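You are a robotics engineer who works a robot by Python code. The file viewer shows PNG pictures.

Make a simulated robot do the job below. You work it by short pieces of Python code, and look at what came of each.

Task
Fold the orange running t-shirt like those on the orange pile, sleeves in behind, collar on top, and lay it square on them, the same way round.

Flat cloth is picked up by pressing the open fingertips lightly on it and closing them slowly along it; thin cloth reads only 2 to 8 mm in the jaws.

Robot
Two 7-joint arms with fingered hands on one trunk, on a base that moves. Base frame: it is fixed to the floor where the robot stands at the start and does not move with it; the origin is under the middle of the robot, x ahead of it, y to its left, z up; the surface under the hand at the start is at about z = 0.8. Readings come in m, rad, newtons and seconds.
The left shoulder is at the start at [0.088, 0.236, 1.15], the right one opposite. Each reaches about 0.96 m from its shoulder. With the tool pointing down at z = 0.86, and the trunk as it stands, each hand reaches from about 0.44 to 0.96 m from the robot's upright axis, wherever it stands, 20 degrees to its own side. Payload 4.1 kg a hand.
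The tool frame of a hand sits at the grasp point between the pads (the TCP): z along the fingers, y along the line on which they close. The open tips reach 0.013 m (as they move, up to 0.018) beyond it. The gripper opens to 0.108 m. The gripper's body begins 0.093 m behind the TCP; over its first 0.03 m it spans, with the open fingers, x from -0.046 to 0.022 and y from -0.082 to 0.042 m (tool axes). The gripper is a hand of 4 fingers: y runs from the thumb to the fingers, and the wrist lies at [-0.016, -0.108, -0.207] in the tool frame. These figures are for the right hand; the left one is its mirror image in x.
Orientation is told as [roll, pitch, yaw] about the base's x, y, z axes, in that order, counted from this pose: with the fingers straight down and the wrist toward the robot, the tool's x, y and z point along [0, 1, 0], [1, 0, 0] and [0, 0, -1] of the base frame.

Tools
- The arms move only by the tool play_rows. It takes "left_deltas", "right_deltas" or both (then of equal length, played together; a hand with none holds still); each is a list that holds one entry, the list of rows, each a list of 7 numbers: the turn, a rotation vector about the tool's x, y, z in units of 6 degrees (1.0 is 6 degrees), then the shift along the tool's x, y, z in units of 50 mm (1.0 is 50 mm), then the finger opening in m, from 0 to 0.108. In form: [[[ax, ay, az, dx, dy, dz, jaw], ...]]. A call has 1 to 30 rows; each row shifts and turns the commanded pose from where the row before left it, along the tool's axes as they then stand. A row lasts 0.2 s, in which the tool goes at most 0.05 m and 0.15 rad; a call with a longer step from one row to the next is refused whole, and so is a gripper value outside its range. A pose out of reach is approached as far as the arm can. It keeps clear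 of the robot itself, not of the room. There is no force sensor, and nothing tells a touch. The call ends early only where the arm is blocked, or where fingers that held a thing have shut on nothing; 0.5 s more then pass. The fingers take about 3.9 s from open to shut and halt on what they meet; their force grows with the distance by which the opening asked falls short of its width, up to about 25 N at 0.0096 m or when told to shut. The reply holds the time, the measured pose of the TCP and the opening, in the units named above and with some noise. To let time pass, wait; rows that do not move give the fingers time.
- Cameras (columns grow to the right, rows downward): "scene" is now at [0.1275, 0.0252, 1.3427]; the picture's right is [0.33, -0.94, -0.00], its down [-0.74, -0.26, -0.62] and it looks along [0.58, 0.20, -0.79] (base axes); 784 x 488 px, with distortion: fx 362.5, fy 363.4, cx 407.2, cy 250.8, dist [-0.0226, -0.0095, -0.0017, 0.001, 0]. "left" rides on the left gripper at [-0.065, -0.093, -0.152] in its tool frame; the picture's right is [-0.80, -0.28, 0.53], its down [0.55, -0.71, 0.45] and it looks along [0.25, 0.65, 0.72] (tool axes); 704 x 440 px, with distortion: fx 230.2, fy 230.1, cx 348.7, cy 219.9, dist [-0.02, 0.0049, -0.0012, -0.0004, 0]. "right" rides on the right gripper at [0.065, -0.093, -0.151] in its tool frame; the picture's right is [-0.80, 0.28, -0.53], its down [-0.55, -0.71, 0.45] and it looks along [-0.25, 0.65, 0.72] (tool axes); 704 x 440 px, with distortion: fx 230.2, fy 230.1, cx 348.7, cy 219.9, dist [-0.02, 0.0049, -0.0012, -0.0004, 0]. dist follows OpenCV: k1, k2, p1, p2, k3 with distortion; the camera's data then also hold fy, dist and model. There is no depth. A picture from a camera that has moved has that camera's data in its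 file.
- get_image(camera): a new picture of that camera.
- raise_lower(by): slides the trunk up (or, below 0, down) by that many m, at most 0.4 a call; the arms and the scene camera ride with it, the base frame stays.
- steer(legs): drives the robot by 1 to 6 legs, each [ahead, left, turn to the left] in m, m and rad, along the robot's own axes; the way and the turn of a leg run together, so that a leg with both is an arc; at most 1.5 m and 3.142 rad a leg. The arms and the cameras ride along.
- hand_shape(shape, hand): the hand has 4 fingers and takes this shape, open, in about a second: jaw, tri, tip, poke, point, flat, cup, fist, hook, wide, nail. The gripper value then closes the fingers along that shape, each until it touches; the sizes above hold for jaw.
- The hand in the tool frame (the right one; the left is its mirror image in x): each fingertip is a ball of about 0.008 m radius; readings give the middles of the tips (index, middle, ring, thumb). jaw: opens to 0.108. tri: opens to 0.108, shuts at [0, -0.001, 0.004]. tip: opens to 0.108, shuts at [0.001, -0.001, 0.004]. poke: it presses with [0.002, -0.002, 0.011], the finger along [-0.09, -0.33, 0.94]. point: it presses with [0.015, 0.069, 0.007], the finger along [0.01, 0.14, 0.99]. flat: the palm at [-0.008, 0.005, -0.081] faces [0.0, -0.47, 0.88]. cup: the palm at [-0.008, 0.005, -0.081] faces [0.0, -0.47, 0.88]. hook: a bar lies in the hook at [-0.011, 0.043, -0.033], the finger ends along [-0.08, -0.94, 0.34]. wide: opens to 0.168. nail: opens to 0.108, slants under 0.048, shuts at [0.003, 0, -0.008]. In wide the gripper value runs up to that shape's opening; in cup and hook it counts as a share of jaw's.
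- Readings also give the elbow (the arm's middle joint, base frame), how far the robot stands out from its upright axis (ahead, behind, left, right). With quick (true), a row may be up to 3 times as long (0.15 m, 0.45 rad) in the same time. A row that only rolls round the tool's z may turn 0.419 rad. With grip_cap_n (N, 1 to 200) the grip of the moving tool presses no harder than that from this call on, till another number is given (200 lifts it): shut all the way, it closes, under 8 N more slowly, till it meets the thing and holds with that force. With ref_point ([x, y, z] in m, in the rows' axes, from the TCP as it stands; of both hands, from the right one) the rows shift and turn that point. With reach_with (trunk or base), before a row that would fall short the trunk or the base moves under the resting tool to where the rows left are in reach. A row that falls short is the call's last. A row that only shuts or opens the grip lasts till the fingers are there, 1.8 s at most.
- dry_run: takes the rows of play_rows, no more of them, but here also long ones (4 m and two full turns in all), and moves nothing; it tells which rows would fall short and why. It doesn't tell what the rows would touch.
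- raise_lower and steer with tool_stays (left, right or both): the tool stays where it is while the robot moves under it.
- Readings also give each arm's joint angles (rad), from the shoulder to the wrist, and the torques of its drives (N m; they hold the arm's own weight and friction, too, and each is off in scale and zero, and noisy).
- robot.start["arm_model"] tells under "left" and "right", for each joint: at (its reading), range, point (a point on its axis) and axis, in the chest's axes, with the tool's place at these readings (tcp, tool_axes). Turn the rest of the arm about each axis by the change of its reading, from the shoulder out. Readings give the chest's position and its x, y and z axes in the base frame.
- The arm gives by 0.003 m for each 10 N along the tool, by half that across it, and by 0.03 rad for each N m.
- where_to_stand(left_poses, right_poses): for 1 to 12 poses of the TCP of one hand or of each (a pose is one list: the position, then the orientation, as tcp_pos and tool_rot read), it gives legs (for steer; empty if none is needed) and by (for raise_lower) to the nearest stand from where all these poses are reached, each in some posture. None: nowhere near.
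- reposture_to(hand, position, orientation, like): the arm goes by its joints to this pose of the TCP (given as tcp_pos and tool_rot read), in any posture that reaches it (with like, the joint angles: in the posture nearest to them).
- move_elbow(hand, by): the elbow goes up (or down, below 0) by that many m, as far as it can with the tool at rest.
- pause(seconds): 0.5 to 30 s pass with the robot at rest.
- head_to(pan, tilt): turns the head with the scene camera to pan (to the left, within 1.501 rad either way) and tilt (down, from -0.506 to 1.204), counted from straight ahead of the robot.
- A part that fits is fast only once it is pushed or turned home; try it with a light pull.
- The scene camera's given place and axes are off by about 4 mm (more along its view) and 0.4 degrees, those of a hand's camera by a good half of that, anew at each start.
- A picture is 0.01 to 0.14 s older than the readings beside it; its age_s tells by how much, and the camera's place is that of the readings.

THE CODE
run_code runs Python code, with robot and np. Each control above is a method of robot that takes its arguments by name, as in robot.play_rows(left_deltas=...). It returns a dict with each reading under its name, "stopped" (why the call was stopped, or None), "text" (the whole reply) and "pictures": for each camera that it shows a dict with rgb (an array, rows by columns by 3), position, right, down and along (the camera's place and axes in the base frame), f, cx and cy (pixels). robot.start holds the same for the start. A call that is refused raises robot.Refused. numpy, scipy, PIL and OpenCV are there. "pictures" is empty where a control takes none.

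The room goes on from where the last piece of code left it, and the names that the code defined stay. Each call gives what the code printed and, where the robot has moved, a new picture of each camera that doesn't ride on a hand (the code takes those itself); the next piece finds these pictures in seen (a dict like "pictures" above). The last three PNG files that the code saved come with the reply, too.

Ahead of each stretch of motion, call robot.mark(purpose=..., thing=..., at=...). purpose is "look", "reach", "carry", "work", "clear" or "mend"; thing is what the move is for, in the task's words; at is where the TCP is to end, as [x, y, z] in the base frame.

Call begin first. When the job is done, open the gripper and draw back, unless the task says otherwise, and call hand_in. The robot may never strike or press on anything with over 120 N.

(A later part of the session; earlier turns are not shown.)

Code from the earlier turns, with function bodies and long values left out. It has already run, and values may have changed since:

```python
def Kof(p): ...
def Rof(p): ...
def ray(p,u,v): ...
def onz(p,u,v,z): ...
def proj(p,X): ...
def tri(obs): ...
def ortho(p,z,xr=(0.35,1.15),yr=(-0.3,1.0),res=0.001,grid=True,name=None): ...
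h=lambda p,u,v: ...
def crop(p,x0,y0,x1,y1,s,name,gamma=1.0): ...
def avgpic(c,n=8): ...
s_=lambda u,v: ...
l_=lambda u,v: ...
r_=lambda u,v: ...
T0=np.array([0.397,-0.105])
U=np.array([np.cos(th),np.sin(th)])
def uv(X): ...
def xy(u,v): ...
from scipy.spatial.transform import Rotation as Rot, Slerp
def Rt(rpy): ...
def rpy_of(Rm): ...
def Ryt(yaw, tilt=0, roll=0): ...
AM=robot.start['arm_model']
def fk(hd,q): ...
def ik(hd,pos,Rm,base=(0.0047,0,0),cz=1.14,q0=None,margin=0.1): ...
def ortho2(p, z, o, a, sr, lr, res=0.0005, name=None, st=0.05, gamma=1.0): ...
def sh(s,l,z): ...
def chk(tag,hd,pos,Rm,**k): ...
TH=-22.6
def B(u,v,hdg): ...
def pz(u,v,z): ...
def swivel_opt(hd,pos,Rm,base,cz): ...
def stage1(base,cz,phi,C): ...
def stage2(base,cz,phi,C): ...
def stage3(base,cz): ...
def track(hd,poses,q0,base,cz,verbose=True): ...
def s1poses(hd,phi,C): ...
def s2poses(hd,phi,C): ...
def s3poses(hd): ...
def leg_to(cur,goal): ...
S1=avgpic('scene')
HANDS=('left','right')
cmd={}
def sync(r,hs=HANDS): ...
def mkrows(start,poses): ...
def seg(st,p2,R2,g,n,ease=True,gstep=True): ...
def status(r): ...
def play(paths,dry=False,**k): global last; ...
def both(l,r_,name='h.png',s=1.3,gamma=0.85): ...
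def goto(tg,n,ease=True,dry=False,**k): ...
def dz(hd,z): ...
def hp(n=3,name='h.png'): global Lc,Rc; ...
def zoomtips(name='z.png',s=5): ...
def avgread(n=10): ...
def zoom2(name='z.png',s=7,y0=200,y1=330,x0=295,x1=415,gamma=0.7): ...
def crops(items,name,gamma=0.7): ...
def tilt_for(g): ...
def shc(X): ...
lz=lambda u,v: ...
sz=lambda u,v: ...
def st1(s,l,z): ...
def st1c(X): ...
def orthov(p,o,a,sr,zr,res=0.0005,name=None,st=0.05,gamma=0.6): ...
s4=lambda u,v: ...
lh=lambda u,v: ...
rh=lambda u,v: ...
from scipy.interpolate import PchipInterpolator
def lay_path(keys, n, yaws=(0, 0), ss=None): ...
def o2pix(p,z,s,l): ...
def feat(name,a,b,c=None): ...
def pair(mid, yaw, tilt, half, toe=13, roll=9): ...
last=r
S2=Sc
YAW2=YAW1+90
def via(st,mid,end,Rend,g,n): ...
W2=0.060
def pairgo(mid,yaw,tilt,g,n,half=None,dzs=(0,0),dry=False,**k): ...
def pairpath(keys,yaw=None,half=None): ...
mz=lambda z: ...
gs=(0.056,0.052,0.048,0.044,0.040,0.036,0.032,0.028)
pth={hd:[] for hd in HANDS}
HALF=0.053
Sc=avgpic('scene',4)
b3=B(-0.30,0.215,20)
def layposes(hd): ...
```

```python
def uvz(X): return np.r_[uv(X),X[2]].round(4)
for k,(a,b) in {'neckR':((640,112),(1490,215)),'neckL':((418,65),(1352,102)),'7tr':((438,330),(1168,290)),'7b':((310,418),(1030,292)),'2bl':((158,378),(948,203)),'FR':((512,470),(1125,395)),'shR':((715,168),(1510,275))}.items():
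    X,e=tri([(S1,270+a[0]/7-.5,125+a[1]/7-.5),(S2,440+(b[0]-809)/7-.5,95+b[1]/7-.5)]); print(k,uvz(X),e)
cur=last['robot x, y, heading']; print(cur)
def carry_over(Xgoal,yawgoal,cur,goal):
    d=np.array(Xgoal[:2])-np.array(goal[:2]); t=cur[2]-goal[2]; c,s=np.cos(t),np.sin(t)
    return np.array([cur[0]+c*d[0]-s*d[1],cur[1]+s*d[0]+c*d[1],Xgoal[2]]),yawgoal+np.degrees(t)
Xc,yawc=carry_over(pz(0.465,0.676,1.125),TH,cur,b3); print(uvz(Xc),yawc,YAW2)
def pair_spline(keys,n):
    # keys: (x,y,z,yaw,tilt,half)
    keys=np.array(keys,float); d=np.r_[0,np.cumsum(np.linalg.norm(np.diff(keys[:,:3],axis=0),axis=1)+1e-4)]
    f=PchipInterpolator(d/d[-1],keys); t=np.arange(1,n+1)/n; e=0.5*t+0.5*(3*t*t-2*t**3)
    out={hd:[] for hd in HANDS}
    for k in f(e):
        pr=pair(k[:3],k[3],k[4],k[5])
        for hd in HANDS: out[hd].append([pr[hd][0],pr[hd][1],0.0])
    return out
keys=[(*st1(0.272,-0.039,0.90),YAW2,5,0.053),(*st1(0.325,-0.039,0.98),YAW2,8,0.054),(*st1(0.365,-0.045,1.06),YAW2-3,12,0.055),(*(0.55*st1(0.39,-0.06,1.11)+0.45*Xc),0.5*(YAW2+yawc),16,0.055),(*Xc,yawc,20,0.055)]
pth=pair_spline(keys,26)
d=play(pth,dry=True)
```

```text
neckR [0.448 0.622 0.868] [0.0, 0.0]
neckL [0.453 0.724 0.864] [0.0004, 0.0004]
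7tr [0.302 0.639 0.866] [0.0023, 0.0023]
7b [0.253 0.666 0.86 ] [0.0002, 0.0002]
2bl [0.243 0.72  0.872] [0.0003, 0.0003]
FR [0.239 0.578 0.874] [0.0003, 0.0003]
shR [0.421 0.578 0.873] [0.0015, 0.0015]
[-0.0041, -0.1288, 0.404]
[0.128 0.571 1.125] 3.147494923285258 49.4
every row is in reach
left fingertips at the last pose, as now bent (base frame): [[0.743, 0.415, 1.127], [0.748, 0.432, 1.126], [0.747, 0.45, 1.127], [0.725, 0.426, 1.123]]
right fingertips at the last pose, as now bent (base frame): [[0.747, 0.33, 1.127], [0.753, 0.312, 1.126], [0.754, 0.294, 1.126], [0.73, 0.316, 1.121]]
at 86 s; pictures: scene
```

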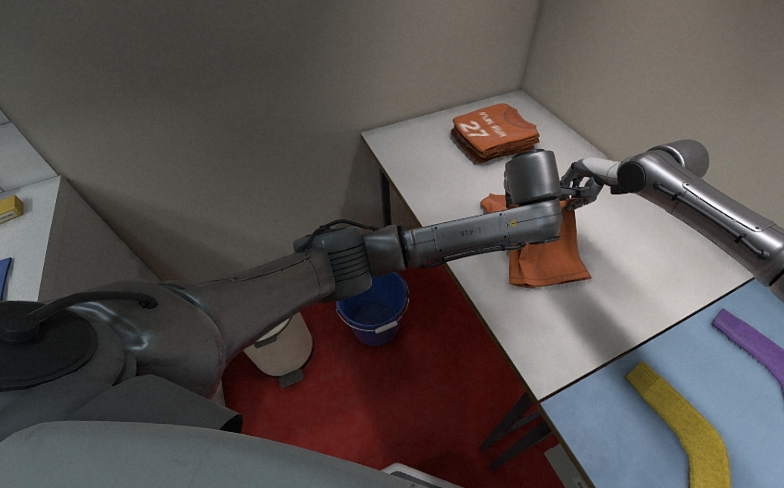

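```python
robot.mark(purpose='carry',thing='orange running t-shirt, folded in half, to the orange pile',at=pz(0.26,0.673,0.895).tolist())
r=play(pth); HALF=0.055
hp()
Sc=avgpic('scene',6); crop(Sc,330,40,600,300,5,'c1.png',0.6)
```

```text
t 91.5 stopped: None
 left p [0.7322, 0.427, 1.1257] err mm [ 0.8 -1.4  0.7] deg [ 0.2  0.1 -0.2] grip 0.0068 tipz [1.1189, 1.1163, 1.1177, 1.1133]
    q [ 1.17  0.67 -0.57  1.07  1.3  -0.95 -0.2 ] tau [28.2 11.   6.2  2.8 -0.9  1.4  0.2] elb [-0.34  0.41] 1.207
 right p [0.7375, 0.3191, 1.1263] err mm [0.  0.5 1.3] deg [-0.1 -0.2  0.1] grip 0.0088 tipz [1.1197, 1.118, 1.1175, 1.1141]
    q [ 1.45  0.13 -1.14  0.97  0.41 -1.21  1.37] tau [25.1 10.1  8.9  3.6 -1.8 -0.4  0.1] elb [0.07 0.05] 1.232
at 93 s; pictures: scene, h.png, c1.png
```

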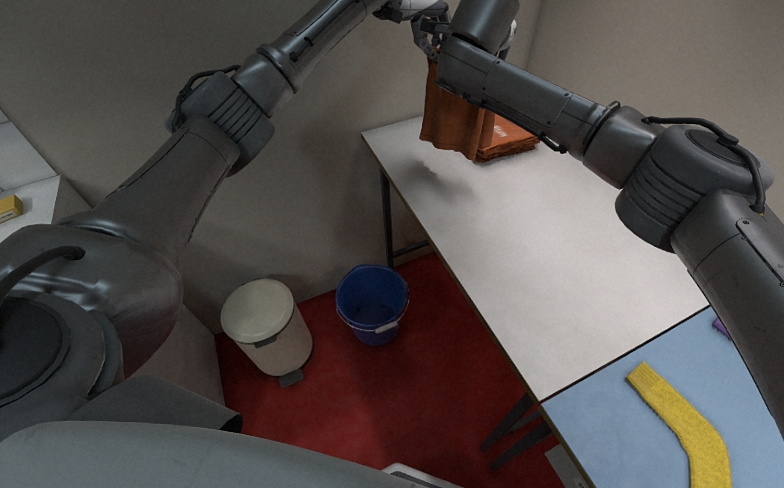

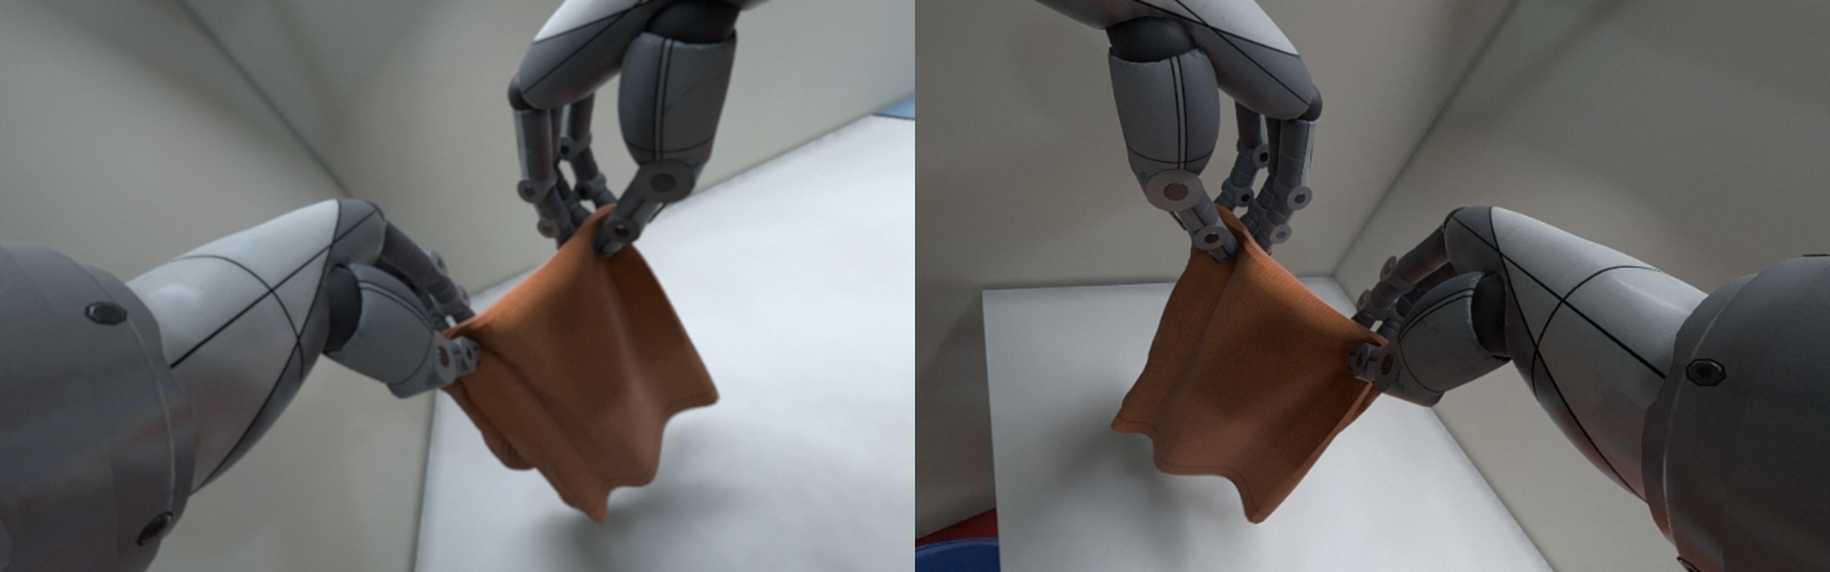

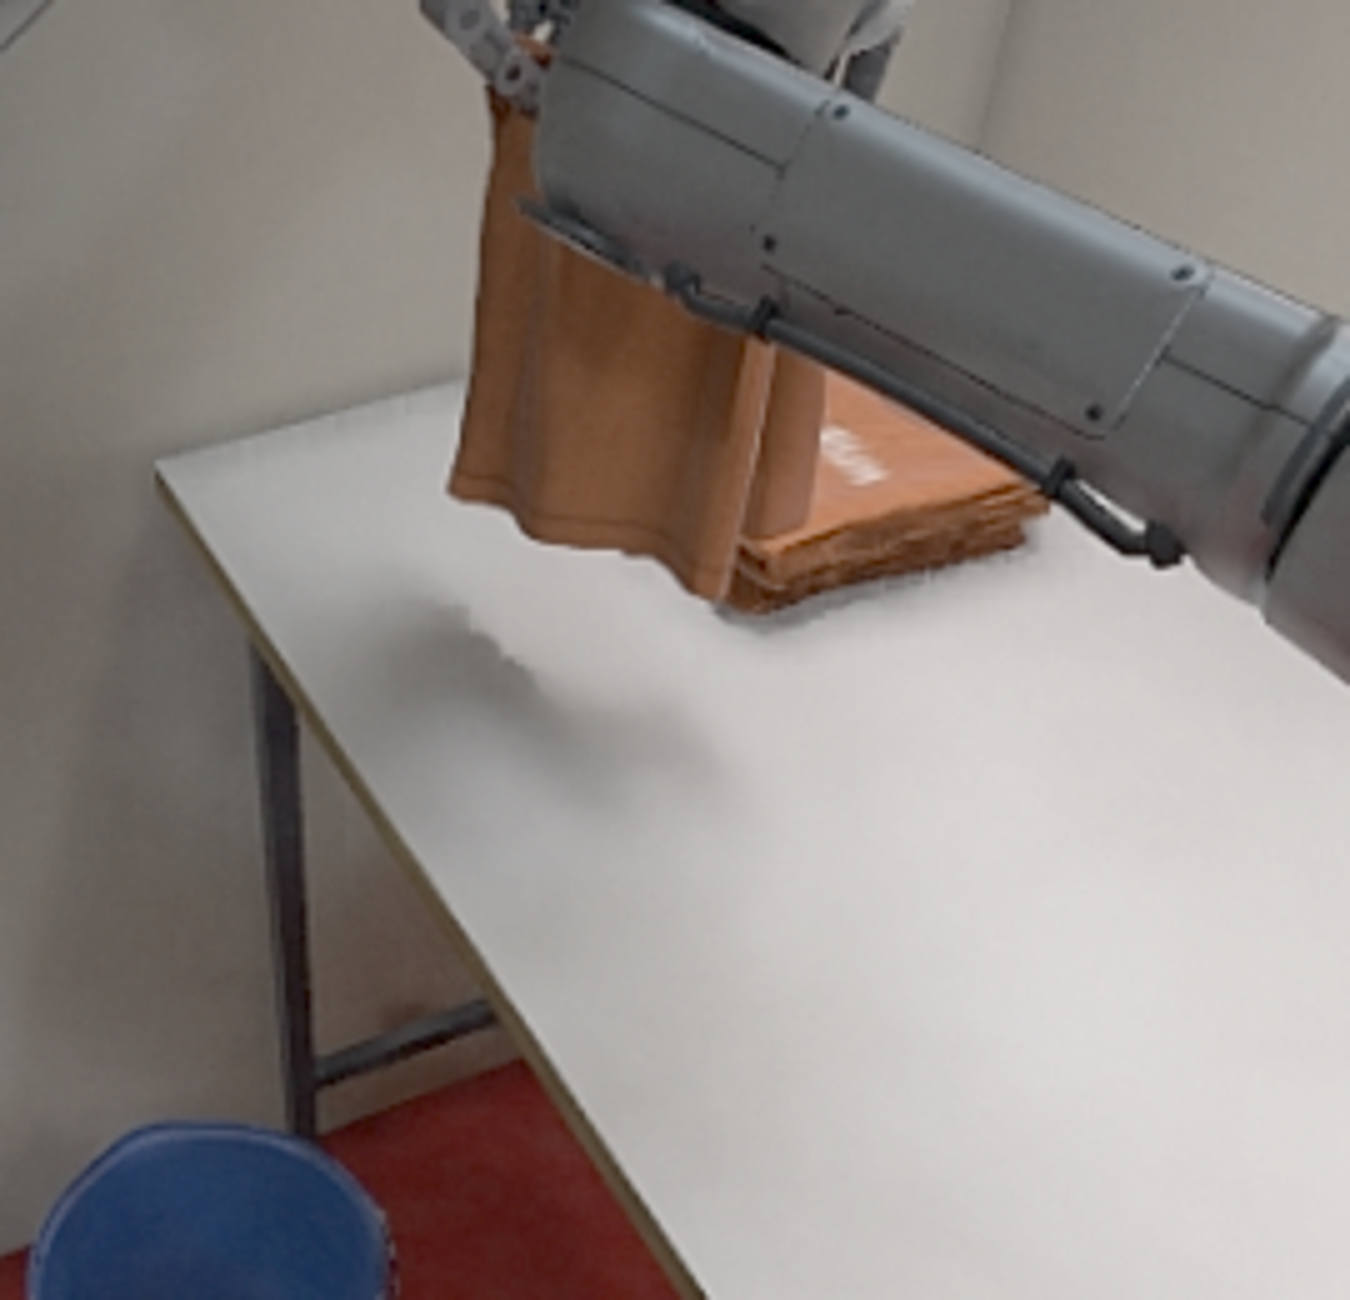

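```python
s5=lambda u,v:(Sc,330+u/5-.5,40+v/5-.5)
def rel(X):
    m=0.5*(np.array(last['left_tcp_pos'])+np.array(last['right_tcp_pos'])); dl=np.array(last['left_tcp_pos'])-np.array(last['right_tcp_pos']); dl=dl[:2]/np.linalg.norm(dl[:2]); f=np.array([dl[1],-dl[0]])
    d=X-m; return np.array([d[:2]@f,d[:2]@dl,d[2]]).round(3)
for k,o in {'hemL':[lh(601,521),rh(1112,428),s5(448,492)],'hemR':[lh(718,400),rh(1256,522),s5(715,600)],'hemM':[lh(648,484),rh(1165,471),s5(535,542)]}.items():
    X,e=tri(o); print(k,rel(X),e)
cur=last['robot x, y, heading']; lg=leg_to(cur,b3); print(lg)
# path of the base and hands along the arc
for t in np.linspace(0,1,6):
    th_=lg[2]*t; Vm=np.array([[np.sin(th_),-(1-np.cos(th_))],[1-np.cos(th_),np.sin(th_)]])/lg[2]; dd=Vm@np.array(lg[:2])
    c,s=np.cos(cur[2]),np.sin(cur[2]); pb=np.array(cur[:2])+np.array([c*dd[0]-s*dd[1],s*dd[0]+c*dd[1]])
    g=(pb[0],pb[1],cur[2]+th_)
    print(uv(pb).round(3),'left hand',uv(carry_over(np.array(last['left_tcp_pos']),0,g,cur)[0]).round(3),'elbow',uv(carry_over(np.array(last['left_elbow']),0,g,cur)[0]).round(3),'bucket',round(np.linalg.norm(uv(pb)-[-0.11,0.65])-0.14,3),'leg',round(np.linalg.norm(uv(pb)-[0.055,0.03])-0.02,3))
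```

```text
hemL [-0.053  0.056 -0.172] [0.0013, 0.0021, 0.0032]
hemR [-0.035 -0.08  -0.18 ] [0.0009, 0.0012, 0.0021]
hemM [-0.049  0.008 -0.181] [0.0022, 0.0044, 0.0023]
[0.26588462557453824, 0.2977896845254937, -0.4493785605518526]
[-0.361 -0.176] left hand [0.105 0.62 ] elbow [-0.337  0.406] bucket 0.723 leg 0.444
[-0.363 -0.096] left hand [0.173 0.655] elbow [-0.287  0.481] bucket 0.648 leg 0.417
[-0.358 -0.017] left hand [0.243 0.683] elbow [-0.23   0.551] bucket 0.571 leg 0.396
[-0.346  0.062] left hand [0.316 0.705] elbow [-0.167  0.617] bucket 0.493 leg 0.382
[-0.326  0.14 ] left hand [0.39  0.721] elbow [-0.099  0.676] bucket 0.414 leg 0.377
[-0.3    0.215] left hand [0.466 0.73 ] elbow [-0.025  0.728] bucket 0.335 leg 0.38
at 93 s; pictures: none, as the robot has not moved
```

```python
r=robot.steer(legs=[lg]); print(r['stopped'],r['robot x, y, heading'],b3)
old={hd:list(cmd[hd]) for hd in HANDS}
sync(r); last=r
for hd in HANDS: cmd[hd][2]=0.0
status(r)
for hd in HANDS: print(hd,uvz(cmd[hd][0]))
hp()
Sc=avgpic('scene',6); crop(Sc,300,20,570,280,5,'c1.png',0.6)
```

```text
None [0.198, 0.2071, -0.049] (np.float64(0.2026604292379636), np.float64(0.208778793477232), np.float64(-0.04537856055185259))
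t 96.2 stopped: None
 left p [1.1028, 0.3889, 1.1261] err mm [0. 0. 0.] deg [0. 0. 0.] grip 0.0068 tipz [1.1193, 1.1167, 1.1181, 1.1137]
    q [ 1.17  0.67 -0.57  1.07  1.3  -0.96 -0.2 ] tau [27.5 11.5  6.2  3.  -1.1  1.4  0.3] elb [-0.03  0.73] 1.207
 right p [1.0604, 0.2893, 1.1264] err mm [0. 0. 0.] deg [0. 0. 0.] grip 0.008 tipz [1.1198, 1.1181, 1.1176, 1.1142]
    q [ 1.45  0.13 -1.14  0.97  0.41 -1.22  1.37] tau [24.8 10.4  8.9  3.1 -1.6 -0.3  0. ] elb [0.18 0.23] 1.232
left [0.462 0.727 1.126]
right [0.461 0.619 1.126]
at 97 s; pictures: scene, h.png, c1.png
```

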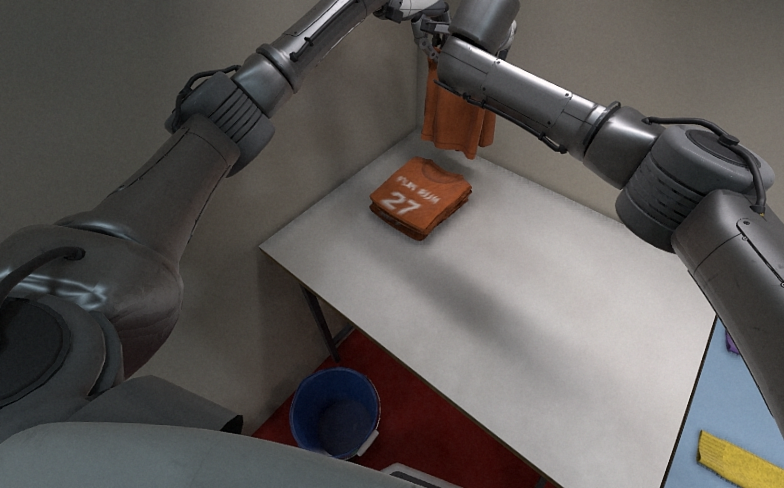

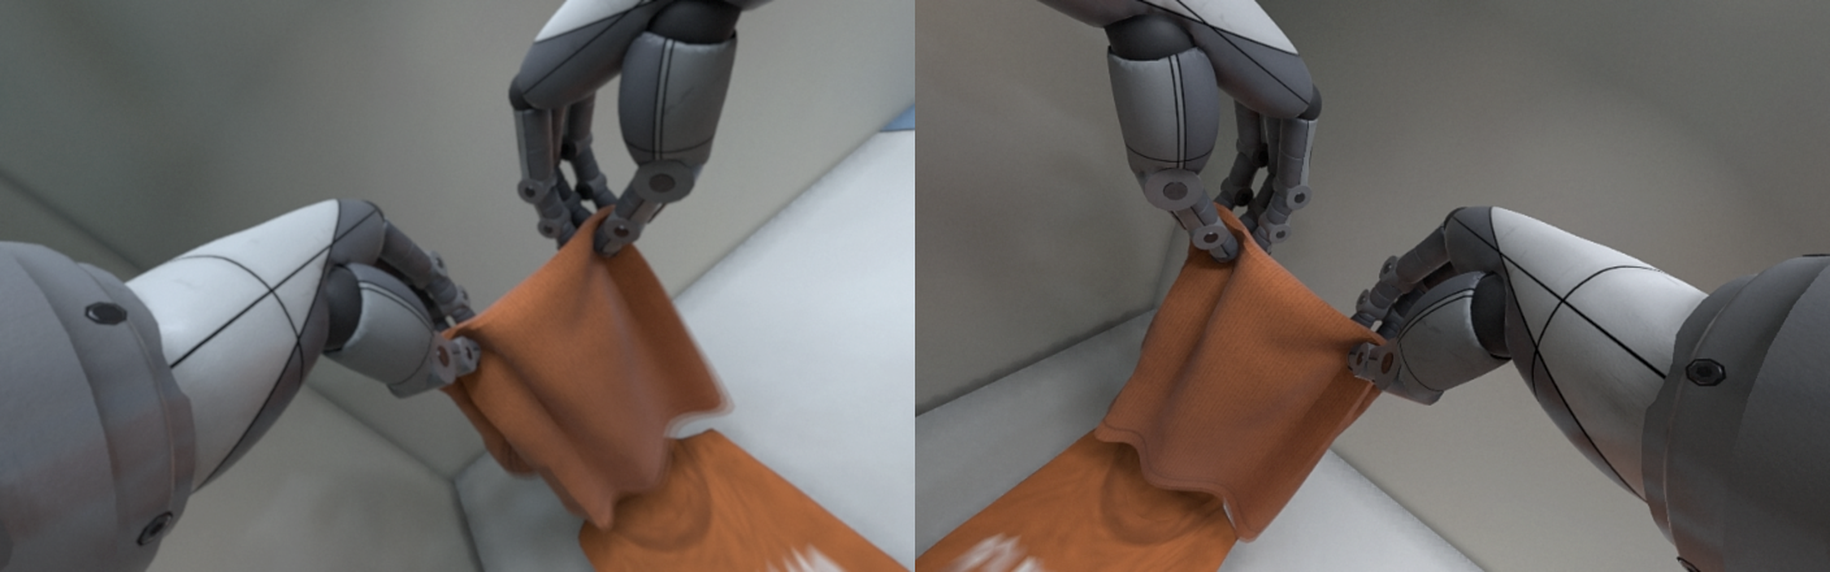

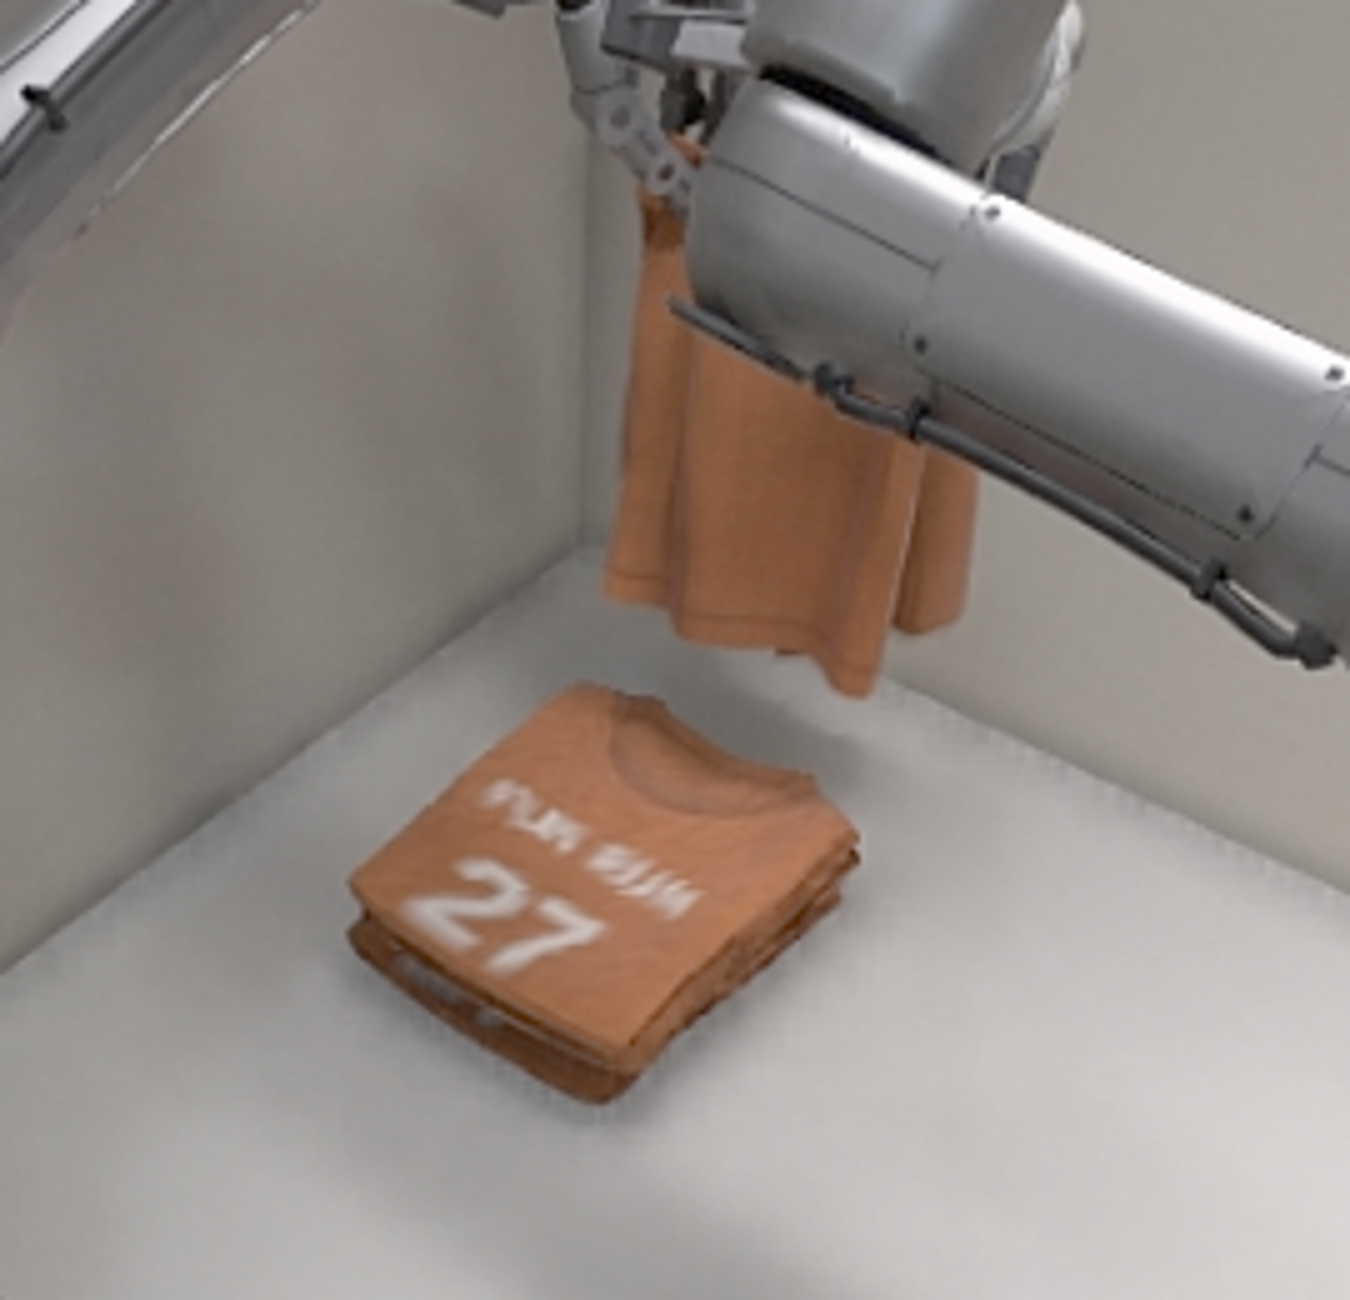

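```python
S3=avgpic('scene',6)
ortho2(S3,0.868,T0,U,(0.18,0.55),(-0.85,-0.52),res=0.0004,name='c3.png',gamma=0.7)
def axes_of(hd,q):
    m=AM[hd]; Rr=np.eye(3); ax=[]
    for i in range(7):
        a=np.array(m['axis'][i]); a=a/np.linalg.norm(a); ax.append(Rr@a); Rr=Rr@Rot.from_rotvec(a*(q[i]-m['at'][i])).as_matrix()
    return np.array(ax)
def clearance(hd,q,base,cz=1.27):
    _,_,pp=fk(hd,q); ax=axes_of(hd,q); Rb=Rot.from_euler('z',base[2]).as_matrix(); o=np.array([base[0],base[1],cz])
    sph={'elbow':(pp[3],0.08),'fore':(pp[5]+0.065*ax[5]*(1 if hd=='left' else np.sign((pp[4]-pp[5])@ax[5])),0.052),'wrist':(pp[5],0.06)}
    return {k:(round(float(uv(Rb@c+o)[1]+rad),3),round(float((Rb@c+o)[2]-rad),3)) for k,(c,rad) in sph.items()}
cb=last['robot x, y, heading']
print(clearance('left',last['left_joint angles'],cb))
VC=0.670; YL=TH-2.5
lay=[(0.462,1.126,20),(0.488,1.075,20),(0.488,1.044,21),(0.45,1.035,24),(0.40,1.02,29),(0.35,0.99,36),(0.305,0.952,44),(0.276,0.921,50),(0.260,0.903,54)]
for hd in HANDS:
    q=np.array(last[hd+'_joint angles'])
    for u,z,t in lay:
        q,ep,er,pp=ik(hd,*pair(pz(u,VC,z),YL,t,0.055)[hd],base=cb,cz=1.27,q0=q)
        print(hd,u,z,'e%.3f'%ep,q.round(2),clearance(hd,q,cb))
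keys=[(*pz(0.4615,0.673,1.126),TH-0.3,20,0.0545)]+[(*pz(u,VC,z),YL,t,0.055) for u,z,t in lay[1:]]
d=play(pair_spline(keys,28),dry=True)
```

```text
{'elbow': (0.802, 1.128), 'fore': (0.778, 1.254), 'wrist': (0.849, 1.232)}
left 0.462 1.126 e0.000 [ 1.22  0.63 -0.55  0.91  1.38 -0.97 -0.36] {'elbow': (0.787, 1.14), 'fore': (0.795, 1.255), 'wrist': (0.863, 1.223)}
left 0.488 1.075 e0.000 [ 1.3   0.49 -0.53  0.54  1.46 -0.91 -0.63] {'elbow': (0.74, 1.154), 'fore': (0.801, 1.216), 'wrist': (0.863, 1.172)}
left 0.488 1.044 e0.000 [ 1.27  0.47 -0.51  0.5   1.49 -0.87 -0.71] {'elbow': (0.735, 1.141), 'fore': (0.804, 1.185), 'wrist': (0.863, 1.139)}
left 0.45 1.035 e0.000 [ 1.02  0.6  -0.5   1.01  1.35 -0.83 -0.44] {'elbow': (0.791, 1.071), 'fore': (0.797, 1.156), 'wrist': (0.864, 1.121)}
left 0.4 1.02 e0.000 [ 0.81  0.69 -0.44  1.32  1.28 -0.75 -0.34] {'elbow': (0.82, 1.021), 'fore': (0.796, 1.12), 'wrist': (0.864, 1.091)}
left 0.35 0.99 e0.000 [ 0.6   0.73 -0.37  1.52  1.28 -0.62 -0.4 ] {'elbow': (0.827, 0.976), 'fore': (0.798, 1.07), 'wrist': (0.865, 1.038)}
left 0.305 0.952 e0.000 [ 0.41  0.72 -0.28  1.61  1.44 -0.49 -0.66] {'elbow': (0.817, 0.938), 'fore': (0.805, 1.017), 'wrist': (0.865, 0.971)}
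left 0.276 0.921 e0.000 [ 0.29  0.63 -0.13  1.6   1.65 -0.52 -1.02] {'elbow': (0.787, 0.902), 'fore': (0.82, 0.979), 'wrist': (0.866, 0.918)}
left 0.26 0.903 e0.000 [ 0.23  0.55 -0.02  1.57  1.78 -0.6  -1.25] {'elbow': (0.762, 0.881), 'fore': (0.833, 0.953), 'wrist': (0.866, 0.885)}
right 0.462 1.126 e0.000 [ 1.47  0.08 -1.15  0.86  0.42 -1.2   1.38] {'elbow': (0.32, 1.155), 'fore': (0.61, 1.179), 'wrist': (0.61, 1.223)}
right 0.488 1.075 e0.000 [ 1.45  0.01 -1.21  0.65  0.43 -1.02  1.38] {'elbow': (0.338, 1.137), 'fore': (0.61, 1.128), 'wrist': (0.61, 1.172)}
right 0.488 1.044 e0.000 [ 1.41 -0.02 -1.25  0.6   0.38 -0.97  1.43] {'elbow': (0.34, 1.12), 'fore': (0.607, 1.093), 'wrist': (0.611, 1.139)}
right 0.45 1.035 e0.000 [ 1.33  0.04 -1.26  0.86  0.24 -1.13  1.54] {'elbow': (0.313, 1.098), 'fore': (0.601, 1.073), 'wrist': (0.611, 1.121)}
right 0.4 1.02 e0.000 [ 1.26  0.06 -1.31  1.05  0.08 -1.29  1.64] {'elbow': (0.298, 1.072), 'fore': (0.594, 1.04), 'wrist': (0.611, 1.091)}
right 0.35 0.99 e0.000 [ 1.19  0.03 -1.41  1.13 -0.09 -1.41  1.75] {'elbow': (0.295, 1.042), 'fore': (0.588, 0.985), 'wrist': (0.612, 1.038)}
right 0.305 0.952 e0.000 [ 1.12 -0.03 -1.55  1.1  -0.25 -1.5   1.86] {'elbow': (0.303, 1.012), 'fore': (0.582, 0.919), 'wrist': (0.613, 0.972)}
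right 0.276 0.921 e0.000 [ 1.07 -0.1  -1.65  1.01 -0.34 -1.55  1.94] {'elbow': (0.312, 0.991), 'fore': (0.577, 0.868), 'wrist': (0.613, 0.918)}
right 0.26 0.903 e0.000 [ 1.03 -0.15 -1.72  0.93 -0.39 -1.57  1.99] {'elbow': (0.32, 0.978), 'fore': (0.574, 0.836), 'wrist': (0.613, 0.885)}
every row is in reach
left fingertips at the last pose, as now bent (base frame): [[0.919, 0.446, 0.91], [0.932, 0.46, 0.911], [0.937, 0.478, 0.911], [0.915, 0.462, 0.896]]
right fingertips at the last pose, as now bent (base frame): [[0.883, 0.37, 0.91], [0.88, 0.351, 0.912], [0.871, 0.335, 0.911], [0.868, 0.363, 0.896]]
at 99 s; pictures: scene, c3.png
```

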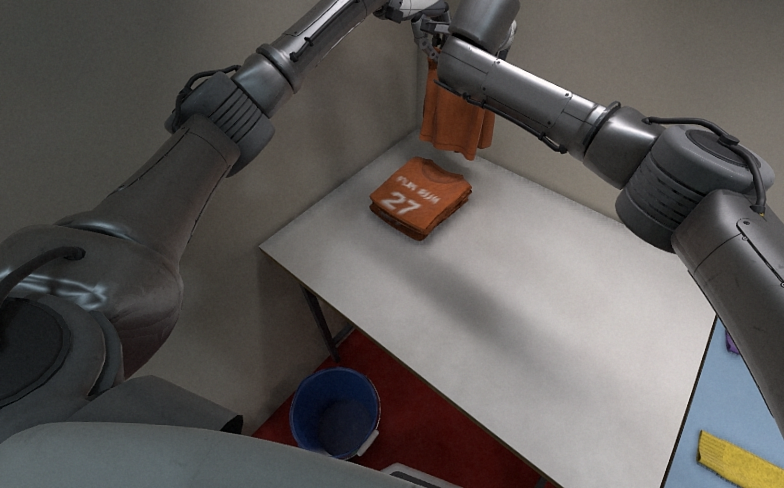

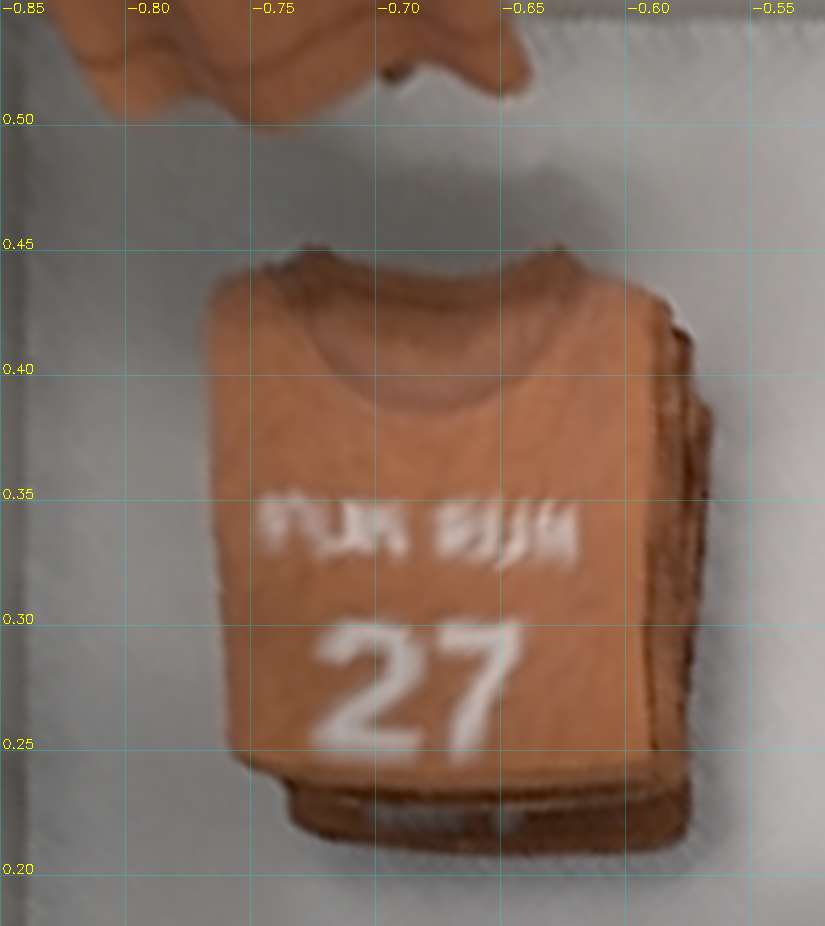

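```python
robot.mark(purpose='carry',thing='orange running t-shirt: lay it on the orange pile, collar half on top',at=pz(0.26,VC,0.903).tolist())
r=play(pair_spline(keys[:6],18))
print(clearance('left',last['left_joint angles'],cb),clearance('right',last['right_joint angles'],cb))
hp()
Sc=avgpic('scene',6); crop(Sc,300,40,570,280,5,'c1.png',0.6)
```

```text
t 103.0 stopped: None
 left p [1.0005, 0.429, 0.9891] err mm [-0.4  0.1 -0.9] deg [ 0.  -0.1  0.1] grip 0.0068 tipz [0.9851, 0.9844, 0.9848, 0.975]
    q [ 0.59  0.77 -0.42  1.57  1.25 -0.57 -0.33] tau [20.9 12.   7.8  3.1 -0.9  1.5  0.2] elb [-0.18  0.76] 1.063
 right p [0.9536, 0.3299, 0.99] err mm [-0.7  0.7  0. ] deg [ 0.3 -0.1  0.2] grip 0.0088 tipz [0.9863, 0.9861, 0.9849, 0.9764]
    q [ 1.17  0.05 -1.4   1.19 -0.12 -1.44  1.74] tau [20.4  4.8  9.6  4.  -1.2 -0.8 -0. ] elb [0.15 0.21] 1.117
{'elbow': (0.836, 0.983), 'fore': (0.788, 1.069), 'wrist': (0.857, 1.042)} {'elbow': (0.286, 1.037), 'fore': (0.58, 0.988), 'wrist': (0.603, 1.041)}
at 104 s; pictures: scene, h.png, c1.png
```

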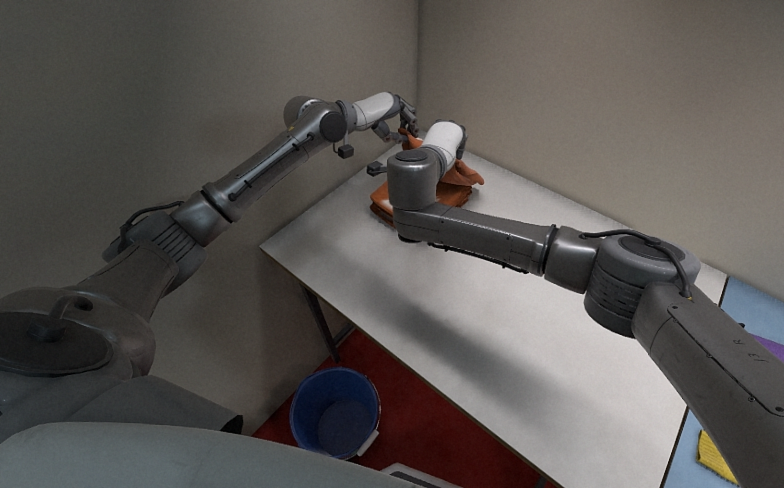

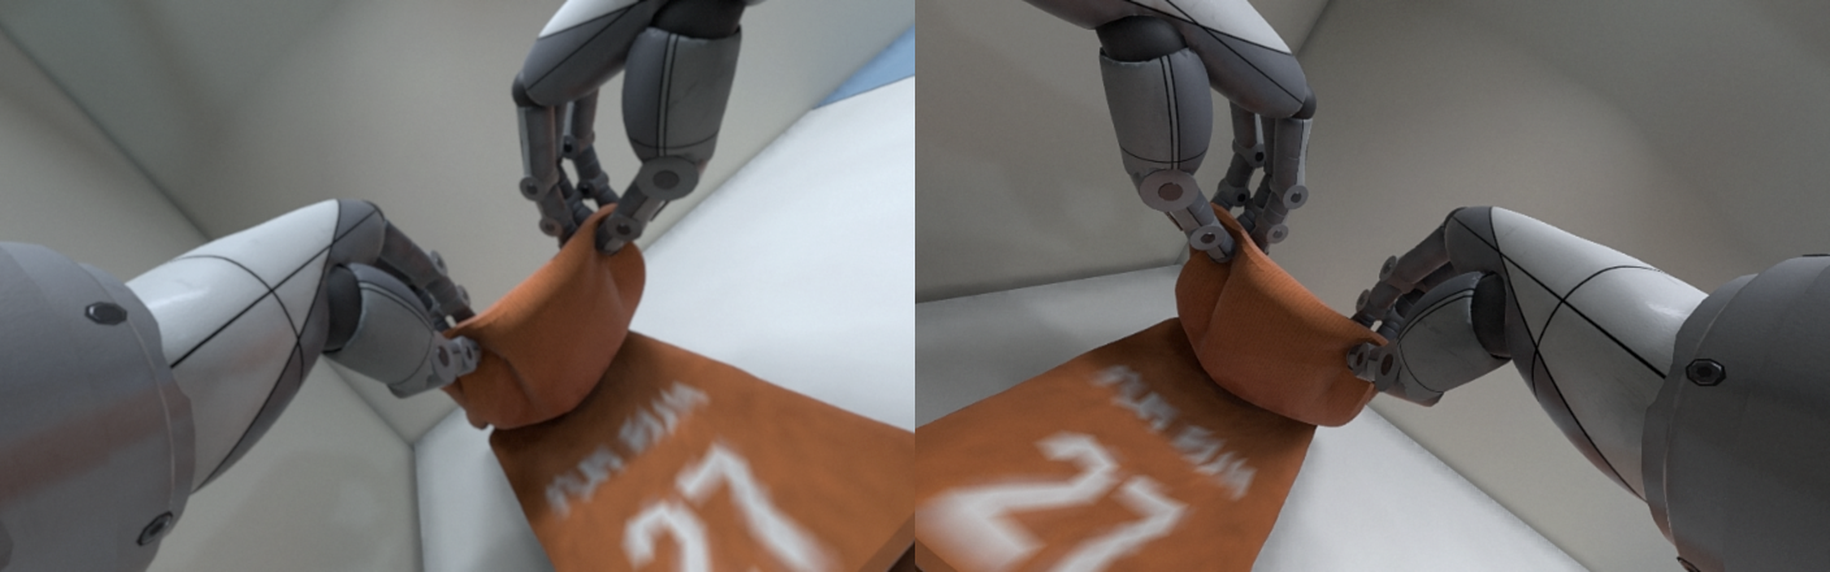

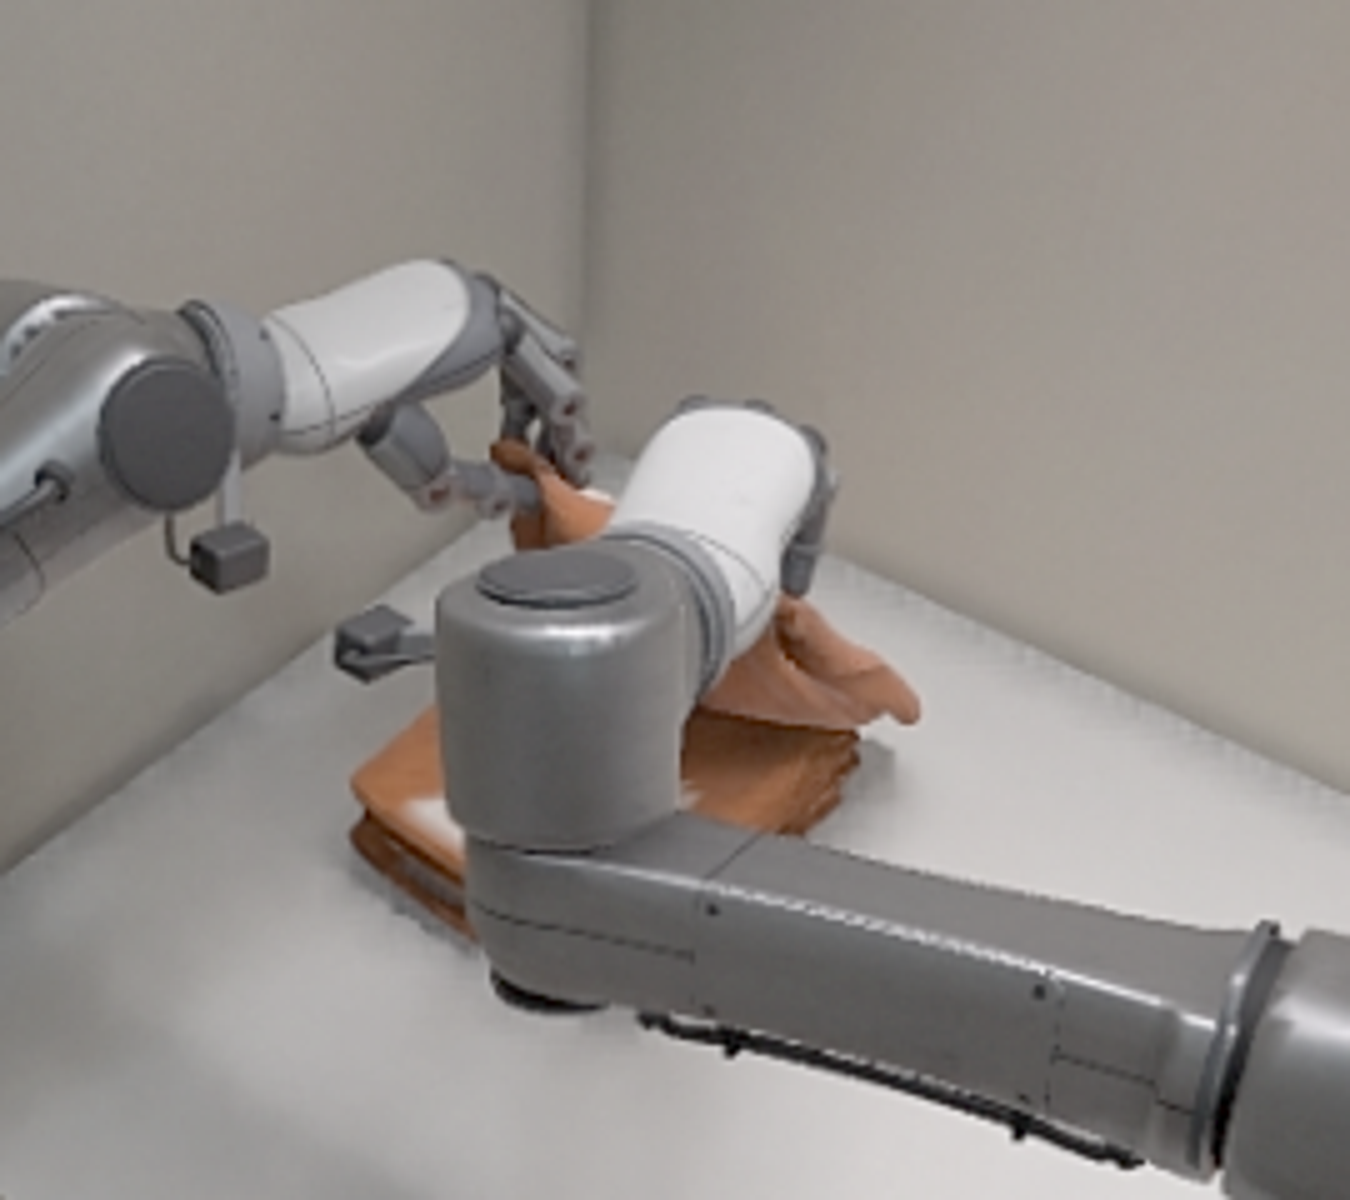

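```python
r=play(pair_spline(keys[5:],12))
print(clearance('left',last['left_joint angles'],cb),clearance('right',last['right_joint angles'],cb))
hp()
Sc=avgpic('scene',6); crop(Sc,330,110,510,270,7,'c1.png',0.6)
ortho2(Sc,0.89,T0,U,(0.18,0.55),(-0.85,-0.52),res=0.0004,name='c3.png',gamma=0.7);
```

```text
t 106.9 stopped: None
 left p [0.9173, 0.4636, 0.9021] err mm [-0.5  0.2 -0.9] deg [-0.1 -0.1  0.1] grip 0.0068 tipz [0.9008, 0.9023, 0.9016, 0.8881]
    q [ 0.22  0.62 -0.1   1.61  1.87 -0.51 -1.27] tau [14.8 11.3  6.4  5.   0.1  1.2  0.2] elb [-0.28  0.7 ] 0.974
 right p [0.8714, 0.3644, 0.9029] err mm [ 0.2  0.6 -0.1] deg [ 0.3  0.1 -0.2] grip 0.0084 tipz [0.9017, 0.9036, 0.902, 0.8886]
    q [ 1.07 -0.13 -1.78  0.99 -0.33 -1.63  2.02] tau [17.6  0.9  7.7  3.3 -0.8 -1.2  0. ] elb [0.09 0.24] 1.068
{'elbow': (0.78, 0.893), 'fore': (0.827, 0.956), 'wrist': (0.858, 0.888)} {'elbow': (0.318, 0.988), 'fore': (0.567, 0.84), 'wrist': (0.607, 0.888)}
at 108 s; pictures: scene, h.png, c1.png, c3.png
```

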